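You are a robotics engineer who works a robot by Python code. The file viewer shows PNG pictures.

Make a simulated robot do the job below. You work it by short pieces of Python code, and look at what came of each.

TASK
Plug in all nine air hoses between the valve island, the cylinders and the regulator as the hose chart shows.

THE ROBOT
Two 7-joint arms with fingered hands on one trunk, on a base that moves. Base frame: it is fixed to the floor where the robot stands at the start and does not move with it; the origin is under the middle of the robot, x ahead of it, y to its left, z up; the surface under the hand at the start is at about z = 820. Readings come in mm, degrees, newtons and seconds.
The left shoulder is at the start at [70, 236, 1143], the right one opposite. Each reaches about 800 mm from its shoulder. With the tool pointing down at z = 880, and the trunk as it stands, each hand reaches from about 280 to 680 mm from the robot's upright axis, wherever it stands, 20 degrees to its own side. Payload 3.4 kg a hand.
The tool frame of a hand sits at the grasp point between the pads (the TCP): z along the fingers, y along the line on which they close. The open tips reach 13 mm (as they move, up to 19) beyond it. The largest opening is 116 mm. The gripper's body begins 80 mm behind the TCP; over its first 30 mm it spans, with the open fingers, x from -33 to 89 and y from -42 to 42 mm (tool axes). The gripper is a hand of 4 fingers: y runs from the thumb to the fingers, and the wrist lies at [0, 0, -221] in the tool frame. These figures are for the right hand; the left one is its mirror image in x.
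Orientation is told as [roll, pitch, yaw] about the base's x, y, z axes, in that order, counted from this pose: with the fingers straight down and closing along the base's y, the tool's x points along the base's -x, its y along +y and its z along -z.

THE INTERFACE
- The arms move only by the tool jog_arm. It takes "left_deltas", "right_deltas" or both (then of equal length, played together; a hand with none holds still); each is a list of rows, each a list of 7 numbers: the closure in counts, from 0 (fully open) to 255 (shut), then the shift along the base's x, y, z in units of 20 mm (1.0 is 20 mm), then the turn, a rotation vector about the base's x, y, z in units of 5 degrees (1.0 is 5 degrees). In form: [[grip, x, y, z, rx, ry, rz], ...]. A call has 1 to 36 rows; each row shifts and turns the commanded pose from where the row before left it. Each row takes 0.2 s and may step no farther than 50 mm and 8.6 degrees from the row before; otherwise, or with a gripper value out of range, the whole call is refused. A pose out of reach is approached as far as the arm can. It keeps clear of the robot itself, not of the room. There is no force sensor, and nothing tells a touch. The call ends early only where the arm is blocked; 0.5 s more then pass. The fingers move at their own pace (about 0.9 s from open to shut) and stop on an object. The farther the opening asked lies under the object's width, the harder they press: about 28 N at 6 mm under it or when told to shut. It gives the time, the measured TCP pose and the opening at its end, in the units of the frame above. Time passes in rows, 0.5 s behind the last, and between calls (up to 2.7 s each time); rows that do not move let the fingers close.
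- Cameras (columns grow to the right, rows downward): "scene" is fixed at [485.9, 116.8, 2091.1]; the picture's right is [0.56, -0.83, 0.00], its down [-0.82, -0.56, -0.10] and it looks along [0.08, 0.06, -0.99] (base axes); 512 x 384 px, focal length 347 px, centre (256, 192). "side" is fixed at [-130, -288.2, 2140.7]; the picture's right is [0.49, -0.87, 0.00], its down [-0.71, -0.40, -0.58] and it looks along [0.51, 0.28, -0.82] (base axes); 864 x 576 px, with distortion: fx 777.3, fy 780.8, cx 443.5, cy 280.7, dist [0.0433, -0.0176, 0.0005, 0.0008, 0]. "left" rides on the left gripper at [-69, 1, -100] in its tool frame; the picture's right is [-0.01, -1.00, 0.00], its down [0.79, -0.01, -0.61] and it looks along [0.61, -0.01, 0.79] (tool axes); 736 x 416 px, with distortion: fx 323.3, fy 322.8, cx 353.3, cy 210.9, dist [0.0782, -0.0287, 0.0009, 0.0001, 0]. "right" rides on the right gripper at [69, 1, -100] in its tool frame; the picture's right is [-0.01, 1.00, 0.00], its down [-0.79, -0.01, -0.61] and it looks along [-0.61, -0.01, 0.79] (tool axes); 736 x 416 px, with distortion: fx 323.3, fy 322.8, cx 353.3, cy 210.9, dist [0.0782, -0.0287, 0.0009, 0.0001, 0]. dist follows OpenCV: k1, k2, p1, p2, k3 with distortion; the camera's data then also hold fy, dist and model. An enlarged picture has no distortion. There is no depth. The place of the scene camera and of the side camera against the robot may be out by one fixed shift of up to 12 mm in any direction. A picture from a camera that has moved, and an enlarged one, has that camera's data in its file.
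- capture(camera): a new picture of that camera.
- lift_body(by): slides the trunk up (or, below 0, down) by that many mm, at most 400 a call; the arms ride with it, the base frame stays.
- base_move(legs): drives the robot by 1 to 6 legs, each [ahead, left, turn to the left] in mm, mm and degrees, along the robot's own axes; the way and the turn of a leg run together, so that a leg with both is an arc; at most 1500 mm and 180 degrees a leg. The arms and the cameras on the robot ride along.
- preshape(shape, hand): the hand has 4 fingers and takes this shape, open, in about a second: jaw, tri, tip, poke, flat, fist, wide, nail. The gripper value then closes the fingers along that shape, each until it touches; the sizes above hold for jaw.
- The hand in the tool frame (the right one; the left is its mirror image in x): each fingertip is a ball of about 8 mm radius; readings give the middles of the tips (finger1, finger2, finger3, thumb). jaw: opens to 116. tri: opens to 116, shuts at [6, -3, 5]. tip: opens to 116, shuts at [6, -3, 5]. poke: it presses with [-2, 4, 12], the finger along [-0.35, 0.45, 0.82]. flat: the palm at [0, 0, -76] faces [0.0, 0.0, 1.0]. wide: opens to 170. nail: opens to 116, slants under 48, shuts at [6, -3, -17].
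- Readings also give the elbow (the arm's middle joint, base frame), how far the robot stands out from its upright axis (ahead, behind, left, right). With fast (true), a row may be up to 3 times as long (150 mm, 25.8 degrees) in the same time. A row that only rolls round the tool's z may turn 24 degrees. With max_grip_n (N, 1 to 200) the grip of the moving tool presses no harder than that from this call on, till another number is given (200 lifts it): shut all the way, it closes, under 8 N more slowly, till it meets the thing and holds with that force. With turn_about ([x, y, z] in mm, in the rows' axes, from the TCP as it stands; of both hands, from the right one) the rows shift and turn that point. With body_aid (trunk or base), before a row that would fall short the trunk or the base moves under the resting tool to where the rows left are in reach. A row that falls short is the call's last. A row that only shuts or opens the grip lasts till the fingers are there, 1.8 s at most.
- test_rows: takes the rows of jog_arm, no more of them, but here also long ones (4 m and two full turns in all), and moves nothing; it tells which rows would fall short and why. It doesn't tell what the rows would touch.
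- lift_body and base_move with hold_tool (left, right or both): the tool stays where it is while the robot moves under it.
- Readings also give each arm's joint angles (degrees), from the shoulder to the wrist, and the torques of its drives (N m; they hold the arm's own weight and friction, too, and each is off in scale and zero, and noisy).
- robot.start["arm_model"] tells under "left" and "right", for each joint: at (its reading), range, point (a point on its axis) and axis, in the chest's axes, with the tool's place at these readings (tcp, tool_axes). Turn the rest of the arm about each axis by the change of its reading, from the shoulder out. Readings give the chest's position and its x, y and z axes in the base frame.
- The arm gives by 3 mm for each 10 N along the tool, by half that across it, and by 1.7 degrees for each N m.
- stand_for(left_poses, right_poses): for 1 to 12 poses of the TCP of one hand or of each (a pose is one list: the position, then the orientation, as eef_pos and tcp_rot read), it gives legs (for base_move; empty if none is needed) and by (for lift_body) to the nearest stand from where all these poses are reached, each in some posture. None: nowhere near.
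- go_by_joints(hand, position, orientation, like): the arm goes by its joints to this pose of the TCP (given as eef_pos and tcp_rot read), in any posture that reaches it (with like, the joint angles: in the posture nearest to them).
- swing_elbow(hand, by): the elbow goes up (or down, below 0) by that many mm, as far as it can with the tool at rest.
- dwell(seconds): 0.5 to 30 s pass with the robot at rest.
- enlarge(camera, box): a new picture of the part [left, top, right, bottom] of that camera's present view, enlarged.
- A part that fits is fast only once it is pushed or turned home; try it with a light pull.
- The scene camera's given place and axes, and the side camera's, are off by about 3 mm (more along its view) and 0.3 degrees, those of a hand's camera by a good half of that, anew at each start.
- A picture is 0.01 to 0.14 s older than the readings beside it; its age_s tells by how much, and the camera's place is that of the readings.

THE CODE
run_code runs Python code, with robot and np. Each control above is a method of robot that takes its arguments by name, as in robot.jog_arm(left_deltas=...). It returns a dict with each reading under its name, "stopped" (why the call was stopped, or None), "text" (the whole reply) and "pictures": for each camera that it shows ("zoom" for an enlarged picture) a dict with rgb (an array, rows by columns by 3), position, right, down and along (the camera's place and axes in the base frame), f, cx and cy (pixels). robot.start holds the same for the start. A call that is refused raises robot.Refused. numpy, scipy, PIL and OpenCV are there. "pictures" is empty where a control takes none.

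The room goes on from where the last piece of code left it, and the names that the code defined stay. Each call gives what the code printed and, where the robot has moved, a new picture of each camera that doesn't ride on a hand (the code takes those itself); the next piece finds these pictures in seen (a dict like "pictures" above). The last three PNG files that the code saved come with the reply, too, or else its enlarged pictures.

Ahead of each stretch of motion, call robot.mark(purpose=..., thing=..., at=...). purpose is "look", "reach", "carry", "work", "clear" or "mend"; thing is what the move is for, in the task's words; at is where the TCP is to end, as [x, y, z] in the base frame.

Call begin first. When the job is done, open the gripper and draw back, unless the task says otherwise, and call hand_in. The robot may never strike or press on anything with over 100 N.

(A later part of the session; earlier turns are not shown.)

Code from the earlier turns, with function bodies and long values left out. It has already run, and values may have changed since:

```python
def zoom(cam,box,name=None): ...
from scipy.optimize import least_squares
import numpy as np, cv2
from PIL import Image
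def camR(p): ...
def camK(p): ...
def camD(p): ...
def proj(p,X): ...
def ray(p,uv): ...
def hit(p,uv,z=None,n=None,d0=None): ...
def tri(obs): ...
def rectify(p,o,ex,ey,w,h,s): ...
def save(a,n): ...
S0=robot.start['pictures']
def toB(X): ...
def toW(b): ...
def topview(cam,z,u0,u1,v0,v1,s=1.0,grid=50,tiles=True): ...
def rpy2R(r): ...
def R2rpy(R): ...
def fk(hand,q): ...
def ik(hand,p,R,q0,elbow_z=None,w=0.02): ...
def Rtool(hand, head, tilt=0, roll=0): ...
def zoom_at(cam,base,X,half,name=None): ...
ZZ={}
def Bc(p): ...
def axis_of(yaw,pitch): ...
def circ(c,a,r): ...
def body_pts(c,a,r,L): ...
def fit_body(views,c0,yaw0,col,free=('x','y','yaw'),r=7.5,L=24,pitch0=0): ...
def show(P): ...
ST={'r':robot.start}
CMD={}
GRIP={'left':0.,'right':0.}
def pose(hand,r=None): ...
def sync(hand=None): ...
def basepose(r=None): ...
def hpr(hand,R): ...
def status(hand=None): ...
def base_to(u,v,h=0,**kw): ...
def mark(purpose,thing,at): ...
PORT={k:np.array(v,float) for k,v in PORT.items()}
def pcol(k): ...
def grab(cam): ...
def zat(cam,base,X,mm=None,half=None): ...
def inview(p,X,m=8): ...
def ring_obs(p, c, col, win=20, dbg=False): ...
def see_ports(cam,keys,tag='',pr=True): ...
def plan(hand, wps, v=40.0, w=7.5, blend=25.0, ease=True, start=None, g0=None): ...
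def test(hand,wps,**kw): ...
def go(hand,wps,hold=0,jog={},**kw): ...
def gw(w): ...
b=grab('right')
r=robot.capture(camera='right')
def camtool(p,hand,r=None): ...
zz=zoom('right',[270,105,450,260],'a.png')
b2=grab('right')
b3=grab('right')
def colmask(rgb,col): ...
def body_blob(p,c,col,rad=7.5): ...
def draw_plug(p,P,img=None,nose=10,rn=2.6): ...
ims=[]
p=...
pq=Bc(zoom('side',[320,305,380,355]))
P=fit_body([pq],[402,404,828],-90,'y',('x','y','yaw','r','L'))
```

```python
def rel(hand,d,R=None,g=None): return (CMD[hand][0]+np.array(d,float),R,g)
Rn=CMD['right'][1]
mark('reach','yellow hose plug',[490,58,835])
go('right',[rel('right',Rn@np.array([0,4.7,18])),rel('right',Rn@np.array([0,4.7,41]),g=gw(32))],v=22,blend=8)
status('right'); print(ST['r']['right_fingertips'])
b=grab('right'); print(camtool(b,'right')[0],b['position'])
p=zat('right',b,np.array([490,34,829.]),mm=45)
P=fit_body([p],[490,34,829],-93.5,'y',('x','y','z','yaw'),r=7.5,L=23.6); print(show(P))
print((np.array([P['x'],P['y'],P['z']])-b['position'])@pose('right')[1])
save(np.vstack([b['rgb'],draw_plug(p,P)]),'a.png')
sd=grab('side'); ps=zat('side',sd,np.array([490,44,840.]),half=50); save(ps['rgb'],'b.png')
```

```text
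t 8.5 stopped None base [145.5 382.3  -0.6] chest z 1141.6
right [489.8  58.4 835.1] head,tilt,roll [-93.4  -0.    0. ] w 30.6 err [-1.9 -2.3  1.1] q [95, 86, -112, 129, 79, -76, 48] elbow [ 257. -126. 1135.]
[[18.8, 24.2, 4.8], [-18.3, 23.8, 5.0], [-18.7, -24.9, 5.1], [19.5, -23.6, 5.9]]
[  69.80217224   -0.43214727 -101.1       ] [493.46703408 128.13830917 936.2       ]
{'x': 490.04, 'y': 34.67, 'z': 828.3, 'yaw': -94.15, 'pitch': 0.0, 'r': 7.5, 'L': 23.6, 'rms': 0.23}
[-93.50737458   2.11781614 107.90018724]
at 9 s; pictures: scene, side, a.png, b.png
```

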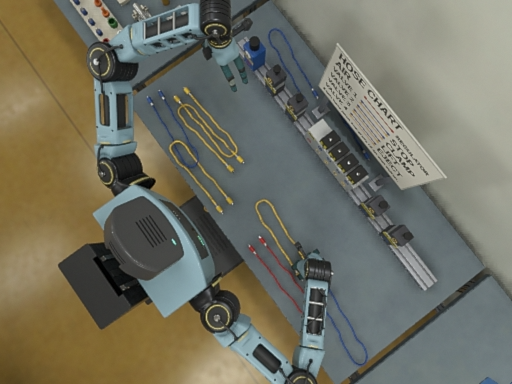

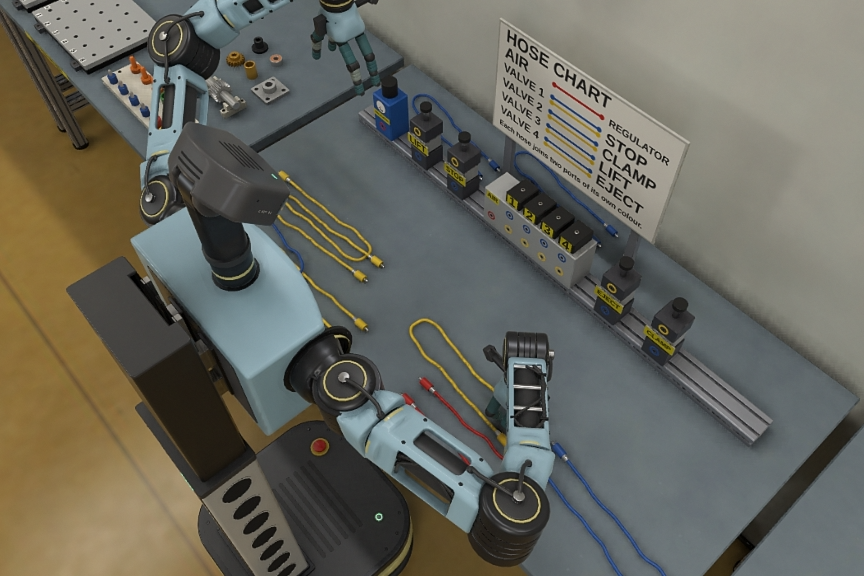

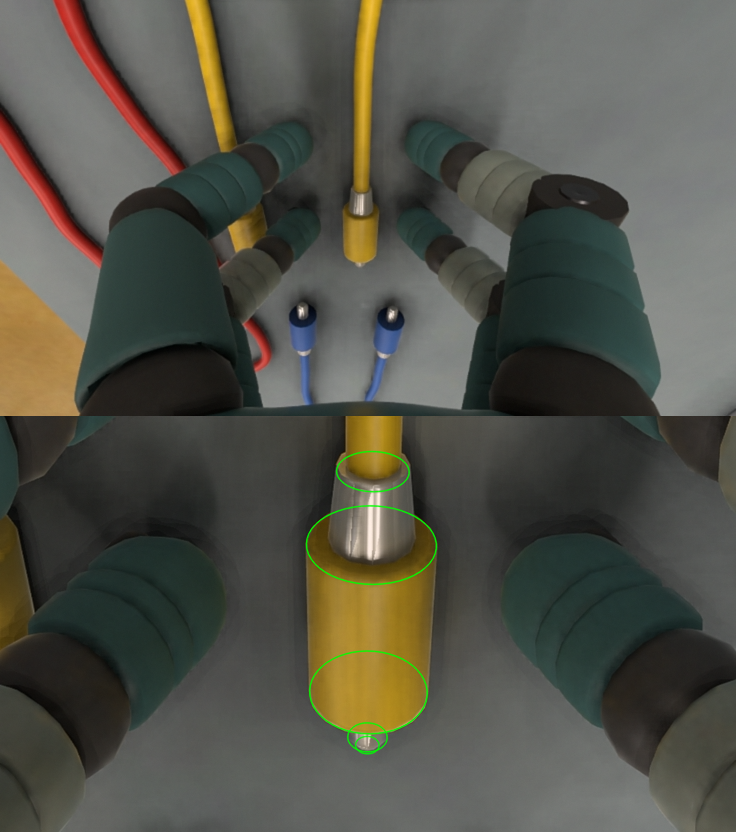

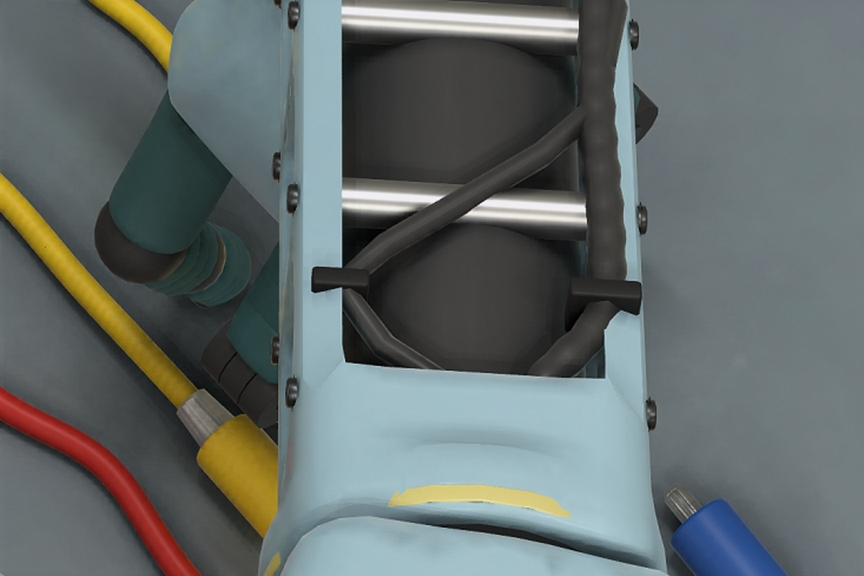

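```python
mark('reach','yellow hose plug',[490,58,833.5])
go('right',[rel('right',[0.4,0,-1.5])],hold=0) if False else None
rows=[[gw(32)]+list(toW([0.4,0,-1.5])/20)+[0,0,0],[255,0,0,0,0,0,0]]
ST['r']=robot.jog_arm(right_deltas=[[float(x) for x in r] for r in rows]); CMD['right']=(CMD['right'][0]+[0.4,0,-1.5],CMD['right'][1]); GRIP['right']=255.
status('right'); print(ST['r']['right_fingertips'],ST['r']['right_joint torques'])
b=grab('right'); print(camtool(b,'right')[0],b['position'])
p=zat('right',b,np.array([490,34,829.]),mm=35)
P=fit_body([p],[490,34,829],-93.5,'y',('x','y','z','yaw'),r=7.5,L=23.6); print(show(P))
print((np.array([P['x'],P['y'],P['z']])-b['position'])@pose('right')[1])
save(np.vstack([b['rgb'],draw_plug(p,P)]),'a.png')
```

```text
t 10.6 stopped None base [145.5 382.3  -0.6] chest z 1141.6
right [490.   58.9 834.7] head,tilt,roll [-93.4  -0.    0. ] w 0.0 err [-2.1 -1.8  2.2] q [94, 86, -112, 129, 79, -76, 48] elbow [ 256. -124. 1137.]
[[18.9, 8.2, 5.2], [-19.2, 13.3, 4.3], [-18.8, -11.6, 3.9], [18.3, -6.3, 5.7]] [4.46, -0.02, 4.83, 1.34, -0.06, 0.09, -0.02]
[  70.38439235    0.19316844 -100.9       ] [494.37375866 129.19085396 935.6       ]
{'x': 491.12, 'y': 35.05, 'z': 828.37, 'yaw': -94.6, 'pitch': 0.0, 'r': 7.5, 'L': 23.6, 'rms': 0.23}
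[-94.17019309   2.33097209 107.22590331]
at 11 s; pictures: scene, side, a.png
```

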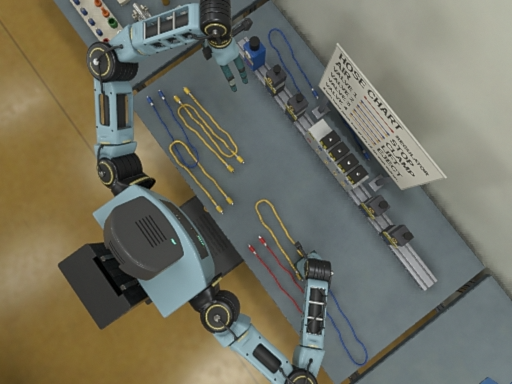

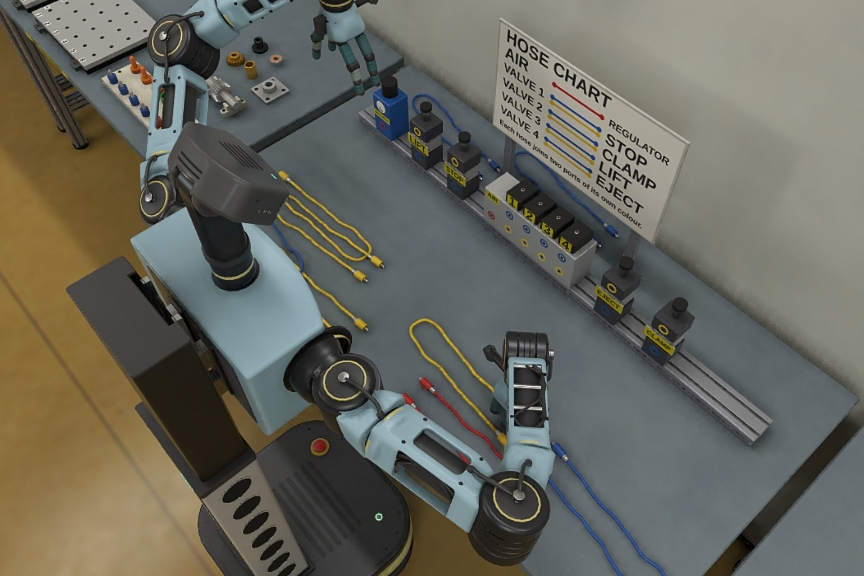

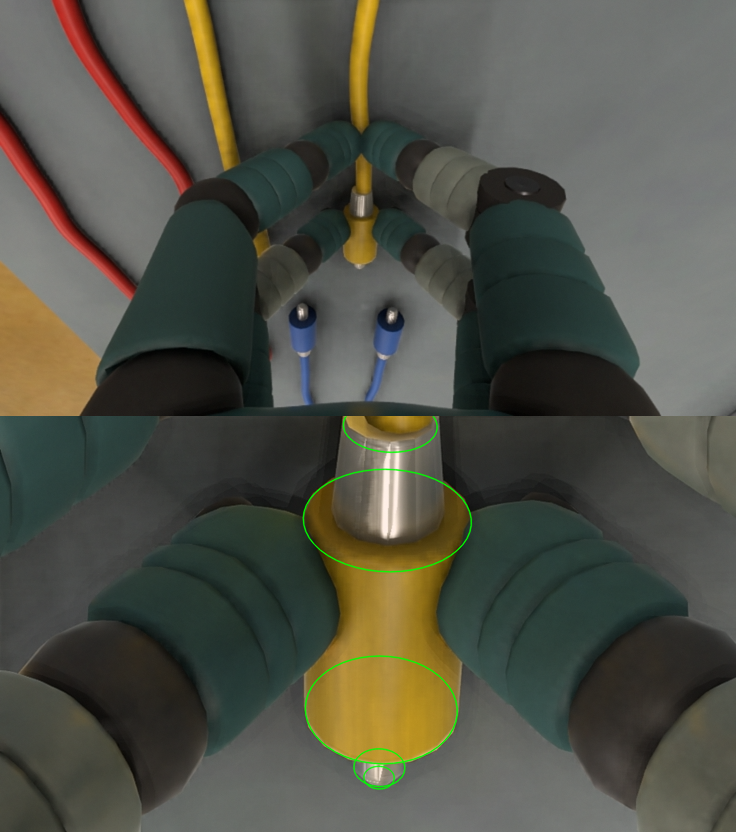

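```python
def tipmask(rgb):
    hsv=cv2.cvtColor(rgb,cv2.COLOR_RGB2HSV).astype(int); h,s,v=hsv[...,0],hsv[...,1],hsv[...,2]
    m=((h>65)&(h<100)&(s>55)&(v>20)).astype(np.uint8)
    return cv2.morphologyEx(m,cv2.MORPH_OPEN,np.ones((3,3),np.uint8))
def fit_tip(p,uv0,rpx,a0,a1,img=None):
    m=tipmask(p['rgb']); pts=[]
    for a in np.radians(np.linspace(a0,a1,40)):
        d=np.array([np.cos(a),np.sin(a)]); ts=np.arange(0.5*rpx,1.6*rpx,0.25); q=uv0+ts[:,None]*d
        v=cv2.remap(m.astype(np.float32),q[:,0].astype(np.float32)[None],q[:,1].astype(np.float32)[None],cv2.INTER_LINEAR)[0]
        i=np.nonzero(v>0.5)[0]
        if len(i) and i[-1]<len(ts)-1: pts.append(q[i[-1]])
    pts=np.array(pts); D=ray(p,pts)
    def f(v):
        c=ray(p,v[:2]); return (np.arccos(np.clip(D@c,-1,1))-v[2])*p['f']
    s=least_squares(f,[*uv0,rpx/p['f']],loss='soft_l1')
    if img is not None:
        for q in pts: cv2.circle(img,tuple(q.astype(int)),1,(0,255,0),-1)
        cv2.circle(img,tuple(s.x[:2].astype(int)),2,(255,0,0),-1)
    return ray(p,s.x[:2]),s.x[2],np.std(s.fun)
zzb=Bc(zz); img=zz['rgb'].copy()
CT=np.array([[-0.0098,1,-0.0005],[-0.7942,-0.0075,-0.6076],[-0.6075,-0.006,0.7943]]) # camera axes in tool (right)
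res=[]
for uv,rp,a0,a1 in[((178,98),50,-90,40),((560,92),50,140,270),((205,315),42,-70,35),((527,313),42,145,250)]:
    d,al_,e=fit_tip(zzb,np.array(uv,float),rp,a0,a1,img); dt=(camR(zzb)@d)@CT
    res.append(dt); print(dt.round(4),'dist for r=8:',round(8/np.sin(al_),1),round(e,2))
tips=np.array([[19,-26.7,5],[19,26.7,5],[-19,-26.7,5],[-19,26.7,5]])
s=least_squares(lambda c:np.concatenate([np.cross(d,t-c) for d,t in zip(res,tips)]),[69,1,-100]); print(s.x,s.fun.round(2))
print([np.linalg.norm(t-s.x).round(1) for t in tips])
save(img,'a.png')
```

```text
[-0.4265 -0.2062  0.8808] dist for r=8: 125.3 0.27
[-0.4229  0.236   0.8748] dist for r=8: 122.7 0.29
[-0.6334 -0.1829  0.752 ] dist for r=8: 145.5 0.4
[-0.6314  0.204   0.748 ] dist for r=8: 138.3 0.37
[  69.69249621   -1.70694403 -100.03303101] [ 0.35  0.14  0.2  -0.06  0.07 -0.05 -0.41 -0.17 -0.39  0.18 -0.02  0.16]
[np.float64(119.3), np.float64(120.0), np.float64(139.7), np.float64(140.4)]
at 11 s; pictures: a.png
```

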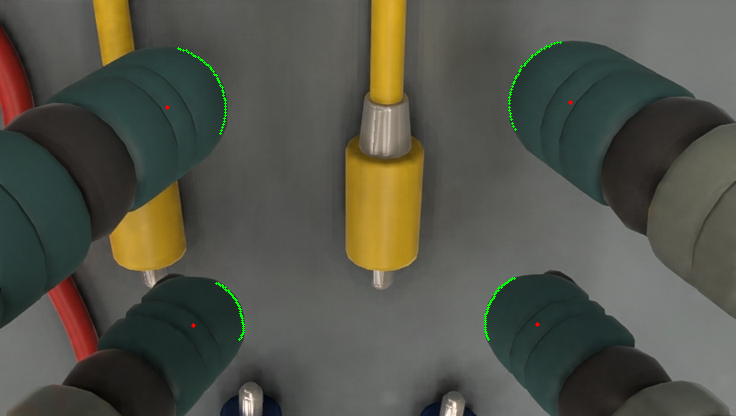

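```python
CAMP={'right':np.array([69.7,-1.7,-100.0]),'left':np.array([-69.,1,-100])}
CAMR={'right':CT,'left':np.array([[-0.0098,-1,-0.0005],[0.7942,-0.0075,-0.6076],[0.6075,-0.006,0.7943]])}
FL={'right':np.diag([-1.,1,-1]),'left':np.diag([1.,-1,-1])} # tool -> hand frame (x ahead along the plug, y left, z up)
def Hc(p,hand,base=None):
    # camera dict in the hand frame
    q=dict(p); F=FL[hand]; q['position']=F@CAMP[hand]; M=CAMR[hand]@F
    q['right'],q['down'],q['along']=M; return q
def inhand(hand,col,free=('x','y','z','yaw','pitch'),c0=(24.5,0,-7)):
    b=Hc(grab(hand),hand); c0=np.array(c0,float)
    p=Hc(zat(hand,b,c0+[4,0,0],mm=38),hand)
    P=fit_body([p],c0,0,col,free,r=7.5,L=23.6); return P,p,b
P,p,b=inhand('right','y'); print(show(P))
mark('carry','yellow hose plug',[690,209,892])
go('right',[rel('right',[6,4,50])],v=20)
status('right'); print(ST['r']['right_fingertips'])
P,p,b=inhand('right','y'); print(show(P))
save(np.vstack([b['rgb'],draw_plug(p,P)]),'a.png')
```

```text
{'x': 25.95, 'y': 0.52, 'z': -9.01, 'yaw': -1.35, 'pitch': 5.95, 'r': 7.5, 'L': 23.6, 'rms': 0.18}
t 12.2 stopped None base [145.5 382.3  -0.6] chest z 1141.6
right [495.9  65.6 883.4] head,tilt,roll [-93.4  -0.1  -0.2] w 0.0 err [-2.2  0.9  0.9] q [98, 86, -106, 131, 85, -84, 48] elbow [ 259. -126. 1142.]
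[[18.9, 8.2, 5.2], [-19.2, 13.3, 4.3], [-19.1, -9.9, 3.6], [18.3, -6.3, 5.7]]
{'x': 27.39, 'y': 0.71, 'z': -7.82, 'yaw': -1.06, 'pitch': -17.49, 'r': 7.5, 'L': 23.6, 'rms': 0.42}
at 12 s; pictures: scene, side, a.png
```

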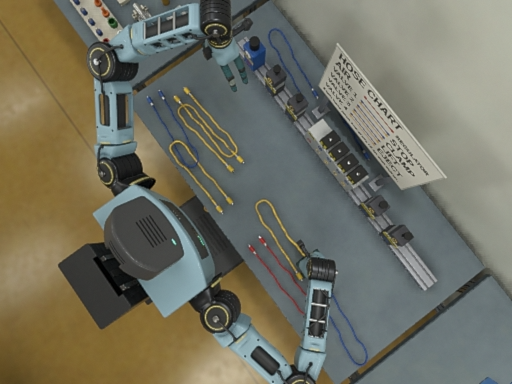

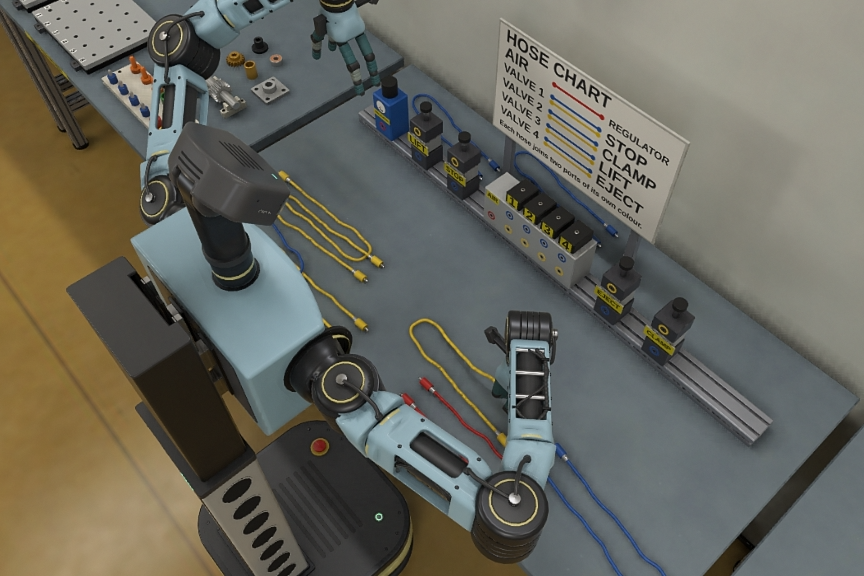

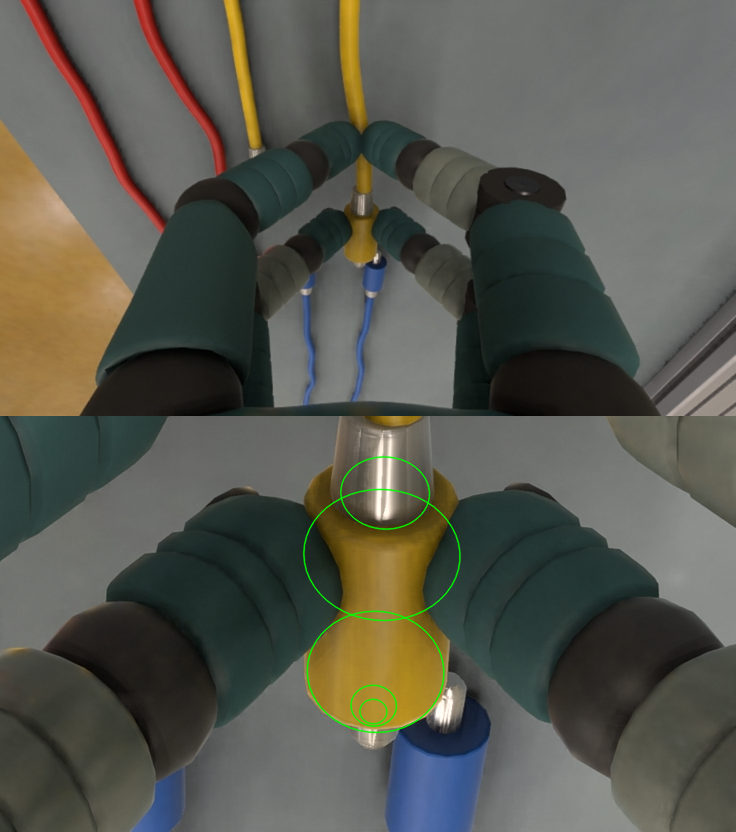

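```python
RP,LP,LN,RN=7.5,23.6,10.0,2.6
def plug_parts(c,a):
    body=np.vstack([circ(c+a*(LP/2-0.3),a,RP),circ(c-a*(LP/2-0.3),a,RP),circ(c+a*LP/2,a,RP-0.4),circ(c-a*LP/2,a,RP-0.4)])
    nose=np.vstack([circ(c+a*LP/2,a,RN),circ(c+a*(LP/2+LN-1.6),a,RN),circ(c+a*(LP/2+LN-0.5),a,RN*0.8),circ(c+a*(LP/2+LN),a,RN*0.45)])
    fer=np.vstack([circ(c-a*LP/2,a,5.1),circ(c-a*(LP/2+10),a,3.8)])
    return body,nose,fer
def hull2(uv): return cv2.convexHull(uv.astype(np.float32))[:,0,:].astype(float)
def sdist(H,q):
    # signed distance to a convex polygon (positive outside)
    A=H; B=np.roll(H,-1,0); E=B-A; L=np.linalg.norm(E,axis=1); k=L>1e-6; A,E,L=A[k],E[k],L[k]
    N=np.c_[E[:,1],-E[:,0]]/L[:,None]
    if ((H.mean(0)-A)*N).sum(1).mean()>0: N=-N
    return ((q[:,None,:]-A[None])*N[None]).sum(-1).max(1)
def classes(rgb,col):
    sm=cv2.GaussianBlur(rgb,(0,0),1.0)
    hsv=cv2.cvtColor(sm,cv2.COLOR_RGB2HSV).astype(int); h,s,v=hsv[...,0],hsv[...,1],hsv[...,2]
    return colmask(sm,col),tipmask(sm)
def fit_edge(p,P0,col,free=('x','y','z','yaw','pitch'),prior=None,gate=(2.5,1.5,0.8,0.5)):
    m,fm=classes(p['rgb'],col); m=cv2.morphologyEx(m,cv2.MORPH_OPEN,np.ones((3,3),np.uint8))
    c=np.array([P0['x'],P0['y'],P0['z']]); sc=p['f']/((c-p['position'])@camR(p)[2])
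    fd=cv2.distanceTransform((1-fm).astype(np.uint8),cv2.DIST_L2,3)
    cs,_=cv2.findContours(m,cv2.RETR_LIST,cv2.CHAIN_APPROX_NONE)
    q=np.vstack([k[:,0,:] for k in cs if len(k)>20]); H,W=m.shape
    q=q[(q[:,0]>1)&(q[:,0]<W-2)&(q[:,1]>1)&(q[:,1]<H-2)]
    q=q[fd[q[:,1],q[:,0]]>0.7*sc][::2].astype(float)
    P=dict(P0)
    def geo(v):
        Q=dict(P); Q.update(zip(free,v)); c=np.array([Q['x'],Q['y'],Q['z']]); a=axis_of(Q['yaw'],Q['pitch'])
        return [hull2(proj(p,X)) for X in plug_parts(c,a)],(a@(c-p['position'])>0),Q
    def dd(v,q):
        (hb,hn,hf),rear,Q=geo(v)
        occ=hf if rear else hn
        return (np.maximum(sdist(hb,q),-sdist(occ,q))+0.5)/sc,Q
    v=np.array([P[k] for k in free],float)
    for g in gate:
        d,_=dd(v,q); qq=q[np.abs(d)<g]
        def f(v):
            d,Q=dd(v,qq); e=[d]
            if prior: e.append([(Q[k]-mu)/sg for k,(mu,sg) in prior.items()])
            return np.concatenate(e)
        s=least_squares(f,v,loss='soft_l1',f_scale=0.15,diff_step=None,x_scale=[1 if k in'xyz' else 3 for k in free],jac=lambda v:np.stack([(f(v+e*0.03)-f(v-e*0.03))/0.06 for e in np.eye(len(v))],1)); v=s.x
    P.update(zip(free,v)); P['rms']=float(np.sqrt(np.mean(s.fun**2))); P['n']=len(qq)
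    return P,qq
def draw2(p,P,qq=None,img=None):
    img=p['rgb'].copy() if img is None else img
    c=np.array([P['x'],P['y'],P['z']]); a=axis_of(P['yaw'],P['pitch'])
    for X in plug_parts(c,a): cv2.polylines(img,[(hull2(proj(p,X))*16).astype(np.int32)],True,(0,255,0),1,cv2.LINE_AA,4)
    if qq is not None:
        for q in qq[::2]: img[int(q[1]),int(q[0])]=(255,0,255)
    return img
def inhand(hand,col,P0=None,**kw):
    b=Hc(grab(hand),hand); P0=P0 or dict(x=24.5,y=0,z=-7.5,yaw=0,pitch=0)
    p=Hc(zat(hand,b,np.array([23.,0,-7]),mm=40),hand)
    P,qq=fit_edge(p,P0,col,**kw); return P,p,b,qq
P,p,b,qq=inhand('right','y'); print(show(P))
save(cv2.resize(draw2(p,P,qq),None,fx=2,fy=2),'a.png')
```

```text
{'x': 25.0, 'y': 0.7, 'z': -8.52, 'yaw': -1.59, 'pitch': 5.47, 'rms': 0.12, 'n': 214.0}
at 12 s; pictures: a.png
```

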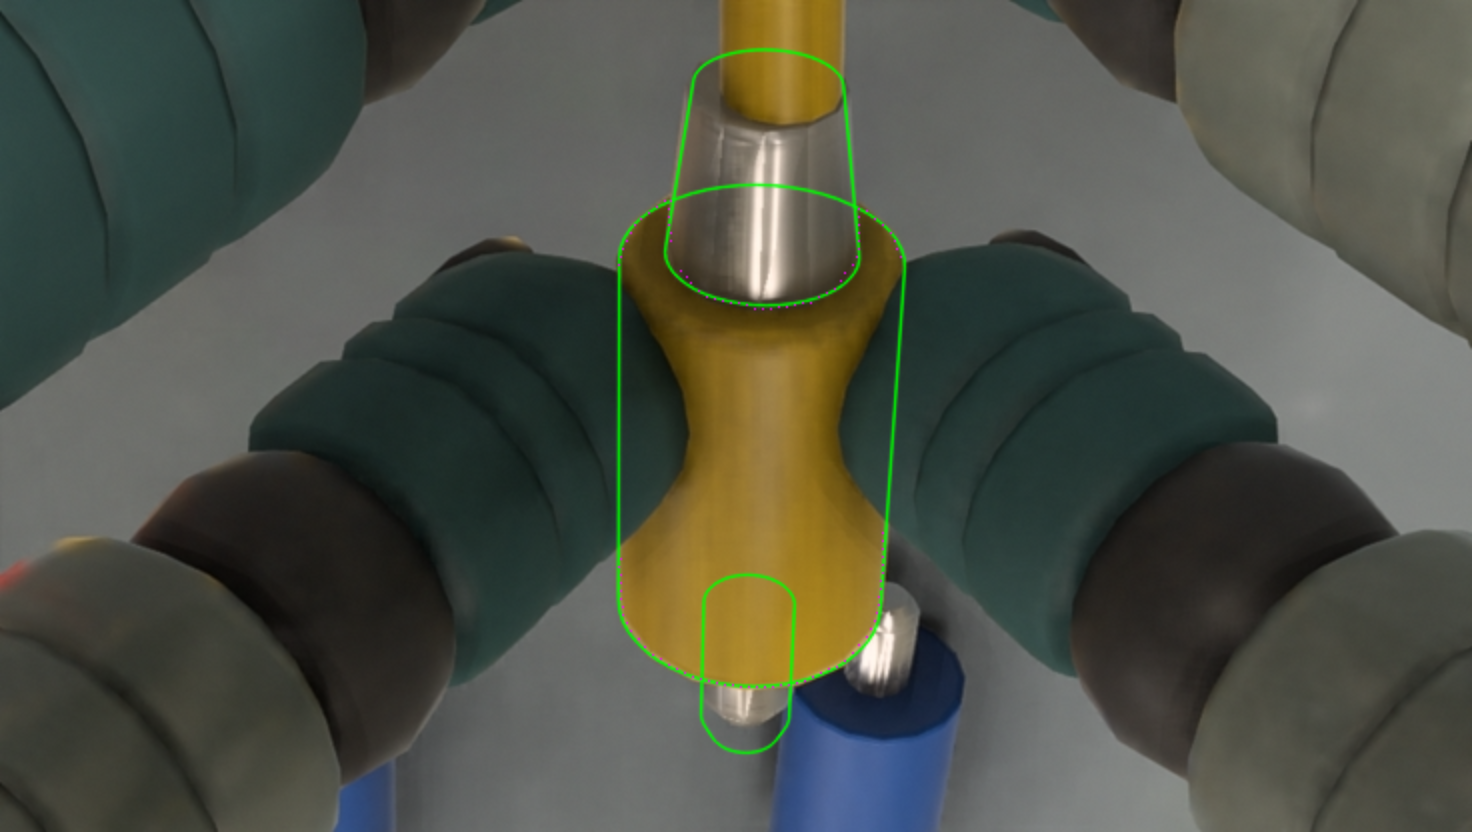

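```python
import glob,os
fs=sorted(glob.glob('*.png'),key=os.path.getmtime); print(fs[-30:])
im=Image.open([f for f in fs if 'zoom' in f][-1]); print(im.info)
```

```text
['c.png', 'b.png', 'a.png']
Traceback (most recent call last):
  File "code23", line 4, in <module>
    im=Image.open([f for f in fs if 'zoom' in f][-1]); print(im.info)
                  ~~~~~~~~~~~~~~~~~~~~~~~~~~~~~~^^^^
IndexError: list index out of range
at 12 s; pictures: none, as the robot has not moved
```

```python
ph=Hc(zz,'right')
b=grab('right')
pb=zat('right',b,np.array([453,-37,828.]),mm=40)
for LP in(23.6,24.0,24.4):
    P1,q1=fit_edge(ph,dict(x=24,y=4.7,z=-49,yaw=0,pitch=0),'y'); 
    P2,q2=fit_edge(ph,dict(x=24,y=4.7,z=-49,yaw=0,pitch=0),'y',free=('x','y','z','yaw'))
    P3,q3=fit_edge(pb,dict(x=453.5,y=-37,z=828,yaw=82.3,pitch=0),'b')
    P4,q4=fit_edge(p,dict(x=24.5,y=0,z=-7.5,yaw=0,pitch=0),'y')
    print(LP,show(P1),show(P2),show(P3),show(P4),sep='\n  ')
LP=24.0
P2,q2=fit_edge(ph,dict(x=24,y=4.7,z=-49,yaw=0,pitch=0),'y',free=('x','y','z','yaw'))
P4,q4=fit_edge(p,dict(x=24.5,y=0,z=-7.5,yaw=0,pitch=0),'y',free=('x','y','z','yaw')); print(show(P4))
A=cv2.resize(draw2(ph,P2,q2)[70:310,310:460],None,fx=3.4,fy=3.4,interpolation=cv2.INTER_CUBIC)
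Bb=cv2.resize(draw2(p,P4,q4)[:408,250:510],None,fx=2,fy=2,interpolation=cv2.INTER_CUBIC)
save(np.hstack([A[:816],Bb[:816]]),'a.png')
```

```text
23.6
  {'x': 21.84, 'y': 3.85, 'z': -46.46, 'yaw': -0.86, 'pitch': 3.84, 'rms': 0.12, 'n': 196.0}
  {'x': 21.17, 'y': 3.81, 'z': -45.55, 'yaw': -0.54, 'pitch': 0.0, 'rms': 0.2, 'n': 190.0}
  {'x': 448.58, 'y': -60.45, 'z': 807.42, 'yaw': 82.48, 'pitch': -2.02, 'rms': 0.07, 'n': 76.0}
  {'x': 25.0, 'y': 0.7, 'z': -8.52, 'yaw': -1.59, 'pitch': 5.47, 'rms': 0.12, 'n': 214.0}
24.0
  {'x': 22.18, 'y': 3.87, 'z': -47.1, 'yaw': -0.8, 'pitch': 2.64, 'rms': 0.12, 'n': 196.0}
  {'x': 21.1, 'y': 3.82, 'z': -45.71, 'yaw': -0.66, 'pitch': 0.0, 'rms': 0.17, 'n': 196.0}
  {'x': 448.6, 'y': -60.29, 'z': 807.39, 'yaw': 82.47, 'pitch': -2.0, 'rms': 0.07, 'n': 76.0}
  {'x': 25.58, 'y': 0.72, 'z': -9.2, 'yaw': -1.52, 'pitch': 4.76, 'rms': 0.11, 'n': 215.0}
24.4
  {'x': 22.3, 'y': 3.89, 'z': -47.43, 'yaw': -0.75, 'pitch': 1.21, 'rms': 0.13, 'n': 196.0}
  {'x': 21.65, 'y': 3.86, 'z': -46.58, 'yaw': -0.68, 'pitch': 0.0, 'rms': 0.15, 'n': 195.0}
  {'x': 448.63, 'y': -60.05, 'z': 807.41, 'yaw': 82.48, 'pitch': -2.02, 'rms': 0.07, 'n': 76.0}
  {'x': 26.15, 'y': 0.74, 'z': -9.86, 'yaw': -1.48, 'pitch': 4.06, 'rms': 0.11, 'n': 215.0}
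{'x': 20.8, 'y': 0.65, 'z': -4.43, 'yaw': -1.9, 'pitch': 0.0, 'rms': 0.22, 'n': 184.0}
at 12 s; pictures: a.png
```

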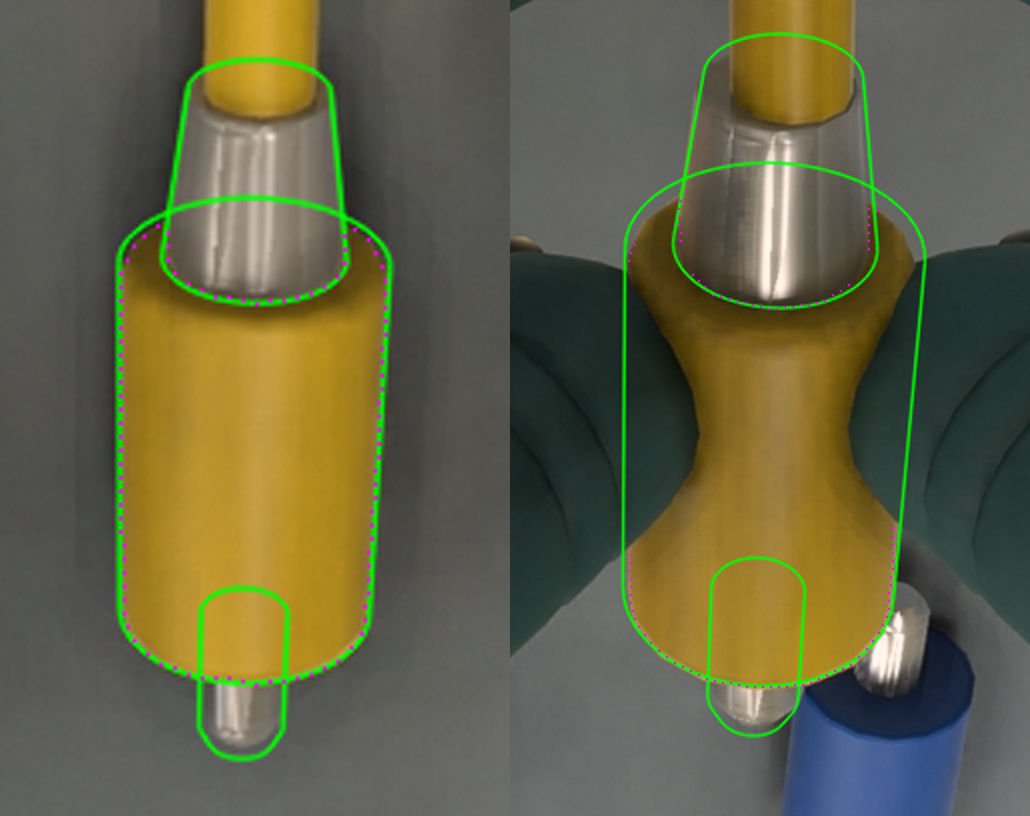

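```python
MP=dict(RP=7.5,LP=24.4,CF=0.6,CR=0.8,RF=5.1,LN=10.0,RN=2.6)
def plug_parts(c,a):
    RP,LP,CF,CR,RF,LN,RN=[MP[k] for k in('RP','LP','CF','CR','RF','LN','RN')]
    body=np.vstack([circ(c+a*(LP/2-CF),a,RP),circ(c-a*(LP/2-CR),a,RP),circ(c+a*LP/2,a,RP-CF),circ(c-a*LP/2,a,RP-CR)])
    nose=np.vstack([circ(c+a*LP/2,a,RN),circ(c+a*(LP/2+LN-1.6),a,RN),circ(c+a*(LP/2+LN-0.5),a,RN*0.8),circ(c+a*(LP/2+LN),a,RN*0.45)])
    fer=np.vstack([circ(c-a*LP/2,a,RF),circ(c-a*(LP/2+10),a,3.8)])
    return body,nose,fer
sdv=grab('side')
ps1=zat('side',sdv,np.array([523,504,828.]),half=30)
b=grab('right')
pbl=zat('right',b,np.array([453,-37,828.]),mm=25)
save(np.vstack([ps1['rgb'][:,64:800],cv2.resize(p['rgb'][60:220,280:480],(736,589),interpolation=cv2.INTER_CUBIC)]),'a.png')
A=cv2.resize(zz['rgb'][70:310,310:460],None,fx=4,fy=4,interpolation=cv2.INTER_CUBIC); save(A,'b.png')
zs_=ZZ['right']['rgb'][100:230,370:560]; save(cv2.resize(zs_,None,fx=5,fy=5,interpolation=cv2.INTER_CUBIC),'c.png')
```

```text
at 12 s; pictures: a.png, b.png, c.png
```

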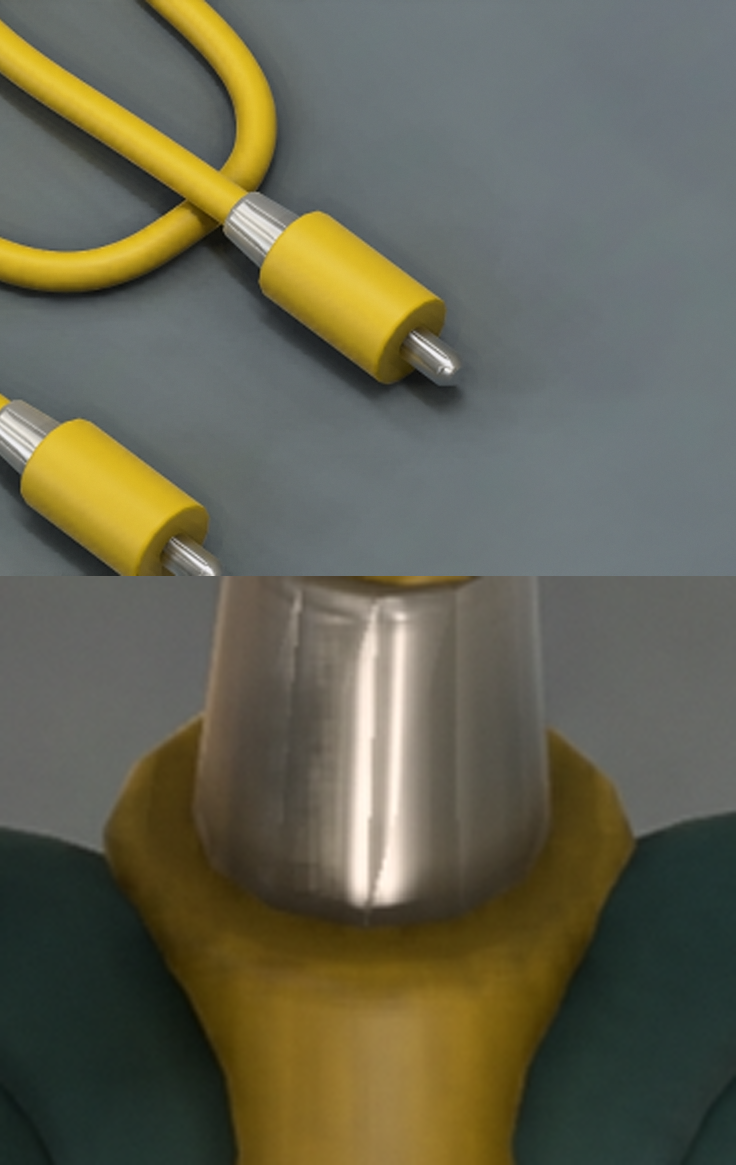

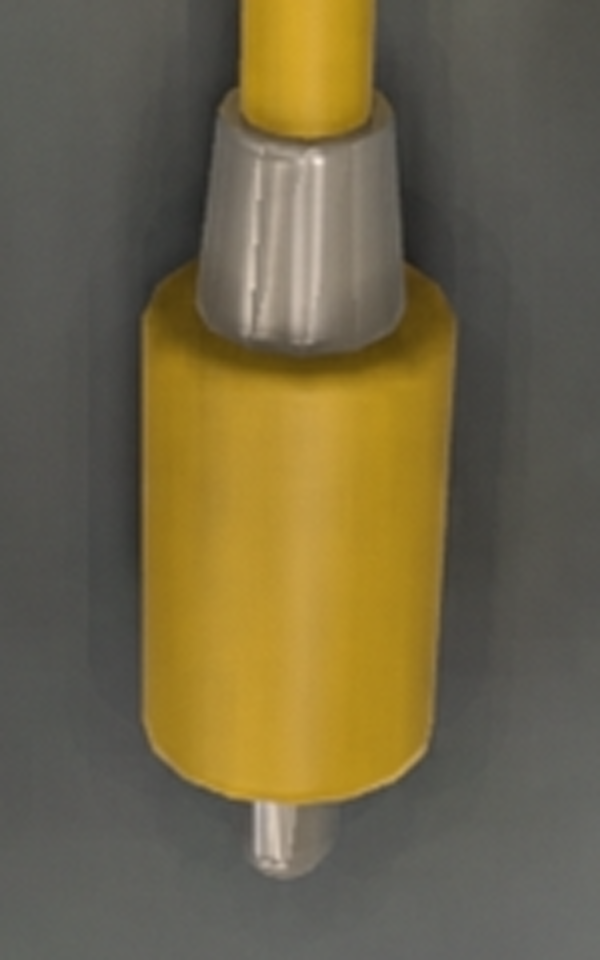

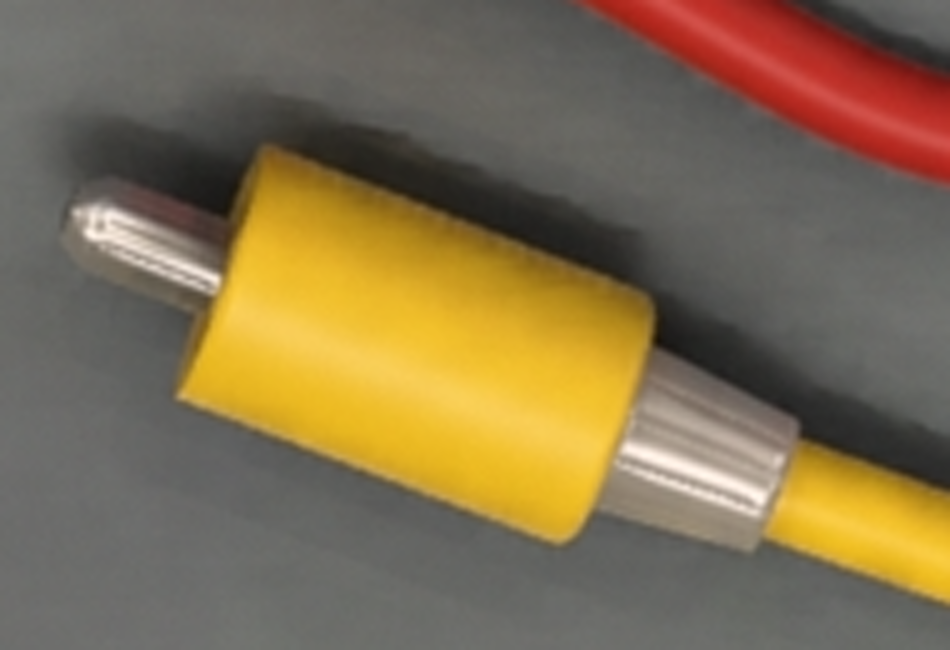

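```python
MP.update(RP=7.45,LP=24.0,CF=0.15,CR=1.0,RF=4.9,LN=9.0,RN=2.7)
zt_=Bc(ZZ['right'])
for upd in [{},dict(RF=4.7),dict(CR=0.6),dict(LP=24.3)]:
    old=dict(MP); MP.update(upd)
    P1,q1=fit_edge(ph,dict(x=24,y=4.7,z=-49,yaw=0,pitch=0),'y')
    P4,q4=fit_edge(p,dict(x=24.5,y=0,z=-7.5,yaw=0,pitch=0),'y')
    print(upd,show(P1),show(P4),sep='\n  '); MP.update(old)
P1,q1=fit_edge(ph,dict(x=24,y=4.7,z=-49,yaw=0,pitch=0),'y')
P4,q4=fit_edge(p,dict(x=24.5,y=0,z=-7.5,yaw=0,pitch=0),'y')
A=cv2.resize(draw2(ph,P1,q1)[70:310,310:460],None,fx=3.4,fy=3.4,interpolation=cv2.INTER_CUBIC)
Bb=cv2.resize(draw2(p,P4,q4)[:408,250:510],None,fx=2,fy=2,interpolation=cv2.INTER_CUBIC)
save(np.hstack([A[:816],Bb[:816]]),'a.png')
```

```text
{}
  {'x': 20.73, 'y': 3.81, 'z': -45.23, 'yaw': -0.74, 'pitch': -0.04, 'rms': 0.09, 'n': 196.0}
  {'x': 23.11, 'y': 0.68, 'z': -6.76, 'yaw': -1.54, 'pitch': 1.86, 'rms': 0.12, 'n': 218.0}
{'RF': 4.7}
  {'x': 20.6, 'y': 3.8, 'z': -45.0, 'yaw': -0.72, 'pitch': -0.8, 'rms': 0.09, 'n': 196.0}
  {'x': 22.79, 'y': 0.68, 'z': -6.38, 'yaw': -1.61, 'pitch': 1.01, 'rms': 0.12, 'n': 219.0}
{'CR': 0.6}
  {'x': 21.29, 'y': 3.84, 'z': -45.97, 'yaw': -0.76, 'pitch': 0.62, 'rms': 0.1, 'n': 196.0}
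  {'x': 24.23, 'y': 0.7, 'z': -7.87, 'yaw': -1.55, 'pitch': 2.82, 'rms': 0.11, 'n': 218.0}
{'LP': 24.3}
  {'x': 20.91, 'y': 3.82, 'z': -45.58, 'yaw': -0.69, 'pitch': -0.92, 'rms': 0.09, 'n': 196.0}
  {'x': 23.49, 'y': 0.69, 'z': -7.2, 'yaw': -1.5, 'pitch': 1.34, 'rms': 0.11, 'n': 218.0}
at 12 s; pictures: a.png
```

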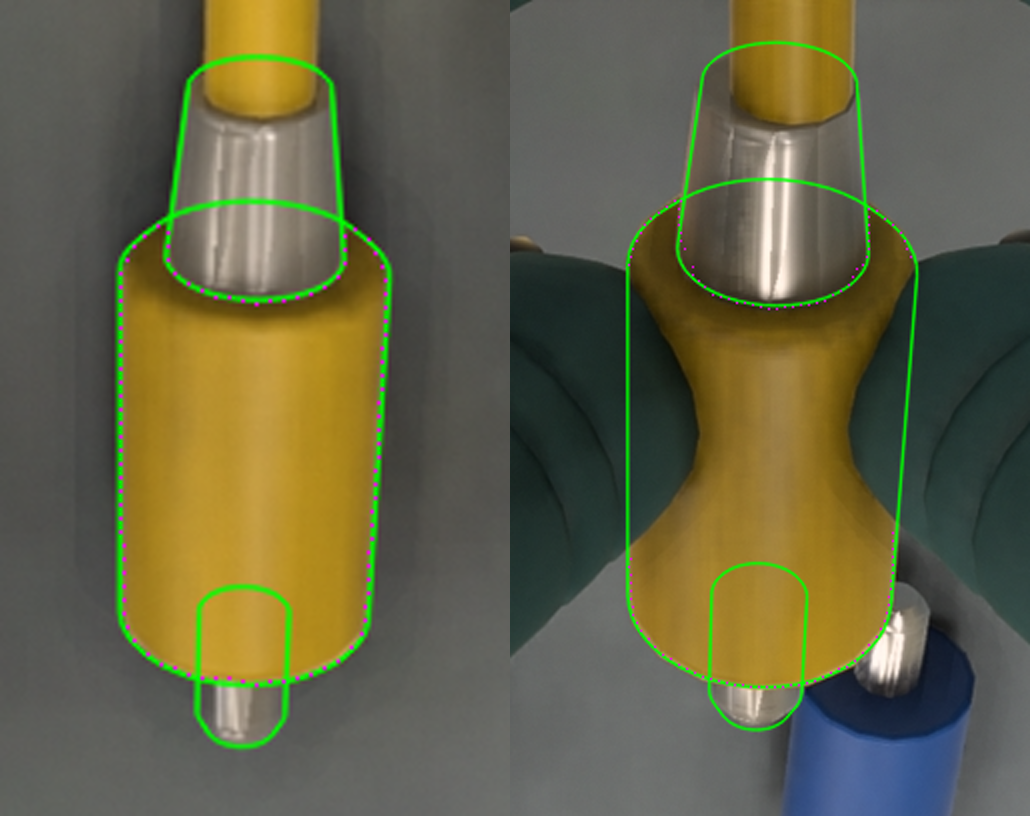

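```python
KEEP=[]
def plugpose(P): return np.array([P['x'],P['y'],P['z']]),axis_of(P['yaw'],P['pitch'])
Rin=Rtool('right',1.5)
mark('carry','yellow hose plug',[695,208,891])
go('right',[([600,150,905],Rtool('right',-40)),([670,207,895],Rin),([696,208,891.5],Rin)],v=35)
status('right'); print(ST['r']['right_fingertips'])
P,p,b,qq=inhand('right','y'); print(show(P)); KEEP.append(('y4 pre',ST['r'],p,b))
o=see_ports('right',['y4','y3','b4','b3','y2','b2','EJECTb'],'pre')
bb=grab('right'); print(bb['position'],camtool(bb,'right')[0])
save(np.vstack([b['rgb'],draw2(p,P,qq)]),'a.png')
sd=grab('side'); ps=zat('side',sd,np.array([735,208,884.]),half=40); save(ps['rgb'],'b.png')
```

```text
t 16.0 stopped None base [145.5 382.3  -0.6] chest z 1140.0
right [693.5 206.7 891.6] head,tilt,roll [1.5 0.3 0. ] w 0.0 err [-2.5 -1.3  0.1] q [96, 34, -104, 79, 97, -80, -47] elbow [ 453.   19. 1162.]
[[19.0, 8.9, 5.3], [-18.9, 13.1, 5.8], [-18.6, -10.6, 4.2], [19.3, -6.7, 5.7]]
{'x': 23.15, 'y': 0.48, 'z': -7.8, 'yaw': -0.93, 'pitch': 0.45, 'rms': 0.11, 'n': 231.0}
right y4 [754.5 208.6 883.8] 10.5 1.0
right b4 [754.5 208.6 927.6] 10.37 1.0
right EJECTb [754.5  88.1 879.6] 10.58 1.0
[625.80207559 206.38539722 991.7       ] [  67.13352497    1.42041608 -100.45288569]
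at 16 s; pictures: scene, side, a.png, b.png
```

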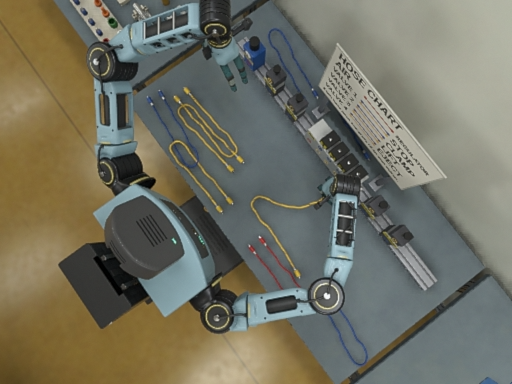

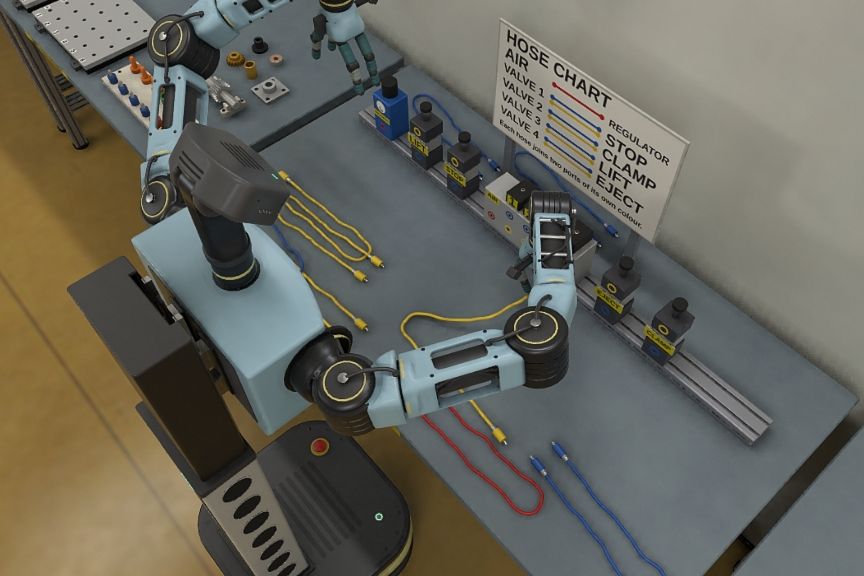

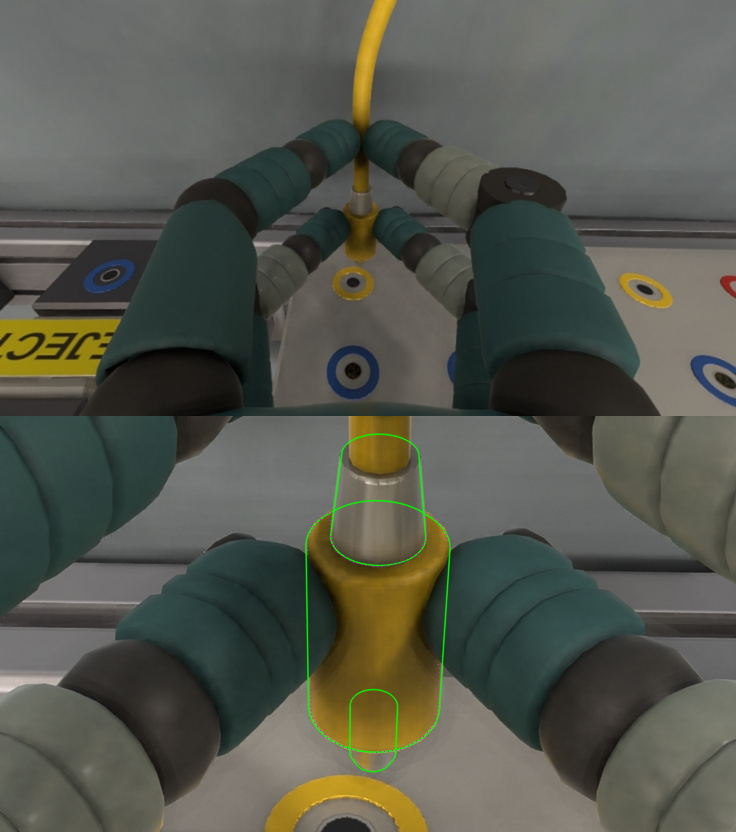

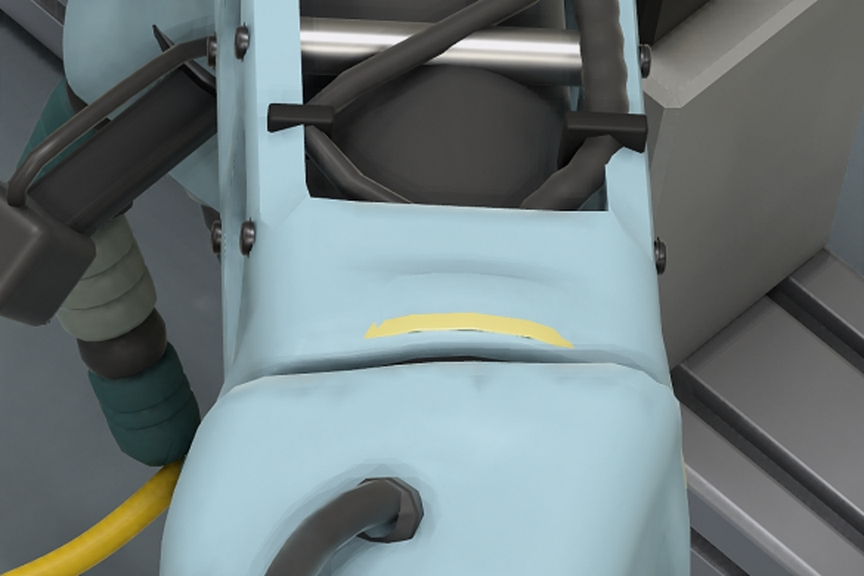

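```python
PAIR={}
for i in '1234': PAIR['y'+i]=('b'+i,44.0); PAIR['b'+i]=('y'+i,44.0)
for c_ in('LIFT','STOP','EJECT','CLAMP'): PAIR[c_+'b']=(c_+'y',74.2); PAIR[c_+'y']=(c_+'b',74.2)
def align(hand,k,P0=None,pr=True,use_pair=True,**kw):
    col=pcol(k)
    P,p,b,qq=inhand(hand,col,P0,**kw)
    bb=grab(hand); M=camR(bb).T@camR(b)   # hand axes -> bench axes
    c,a=plugpose(P); tip=M@(c+a*(MP['LP']/2+MP['LN'])-b['position']); ax=M@a
    pz=zat(hand,bb,PORT[k],mm=32); d=ring_obs(pz,PORT[k],col,dbg=True); s=1.0; d2=None
    if use_pair and k in PAIR and inview(bb,PORT[PAIR[k][0]],30) and d is not None:
        k2=PAIR[k][0]; d2=ring_obs(zat(hand,bb,PORT[k2],mm=32),PORT[k2],pcol(k2))
        if d2 and d2['cov']>0.6: s=PAIR[k][1]/np.linalg.norm(d2['X']-d['X'])
    out=dict(P=P,ax=ax,tip=tip,cam=bb['position'],s=s,img=draw2(p,P,qq),full=b['rgb'],ring=d,M=M)
    if d is not None:
        out['port']=(d['X']-bb['position'])*s; out['d']=out['port']-tip
    if pr:
        print('plug',show(P),'axis yaw,pitch',np.degrees([np.arctan2(ax[1],ax[0]),np.arcsin(ax[2])]).round(1))
        if d is not None: print('ring',d['X'].round(1),'r',round(d['r'],2),'cov',round(d['cov'],2),'scale',round(s,4),'port-nose',out['d'].round(2))
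    KEEP.append((k,ST['r'],p,pz,bb)); return out
A=align('right','y4')
mark('work','yellow hose plug into valve 4',[707,206,890])
go('right',[rel('right',[10.5,A['d'][1],-1.0],Rtool('right',1.0))],v=10)
status('right'); print(ST['r']['right_joint torques'])
A=align('right','y4'); 
bb=grab('right'); pz=zat('right',bb,PORT['y4']-[6,0,0],mm=25)
save(np.vstack([A['img'],pz['rgb']]),'a.png')
```

```text
plug {'x': 23.06, 'y': 0.49, 'z': -7.7, 'yaw': -0.89, 'pitch': 0.48, 'rms': 0.11, 'n': 230.0} axis yaw,pitch [0.7 0.6]
ring [754.5 208.6 883.8] r 10.5 cov 1.0 scale 1.0049 port-nose [15.35 -2.8  -1.25]
t 17.8 stopped None base [145.5 382.3  -0.6] chest z 1141.6
right [703.4 203.5 890.4] head,tilt,roll [1.1 0.2 0. ] w 0.0 err [-3.1 -1.7 -0.1] q [96, 32, -105, 76, 98, -80, -49] elbow [ 459.   24. 1160.]
[12.61, 0.33, 6.02, -0.38, -0.04, 0.15, -0.02]
plug {'x': 22.94, 'y': 0.49, 'z': -8.47, 'yaw': -0.75, 'pitch': -0.85, 'rms': 0.16, 'n': 217.0} axis yaw,pitch [ 0.3 -0.7]
ring [754.5 208.8 884.6] r 10.47 cov 0.61 scale 1.0039 port-nose [6.79 0.59 0.64]
at 18 s; pictures: scene, side, a.png
```

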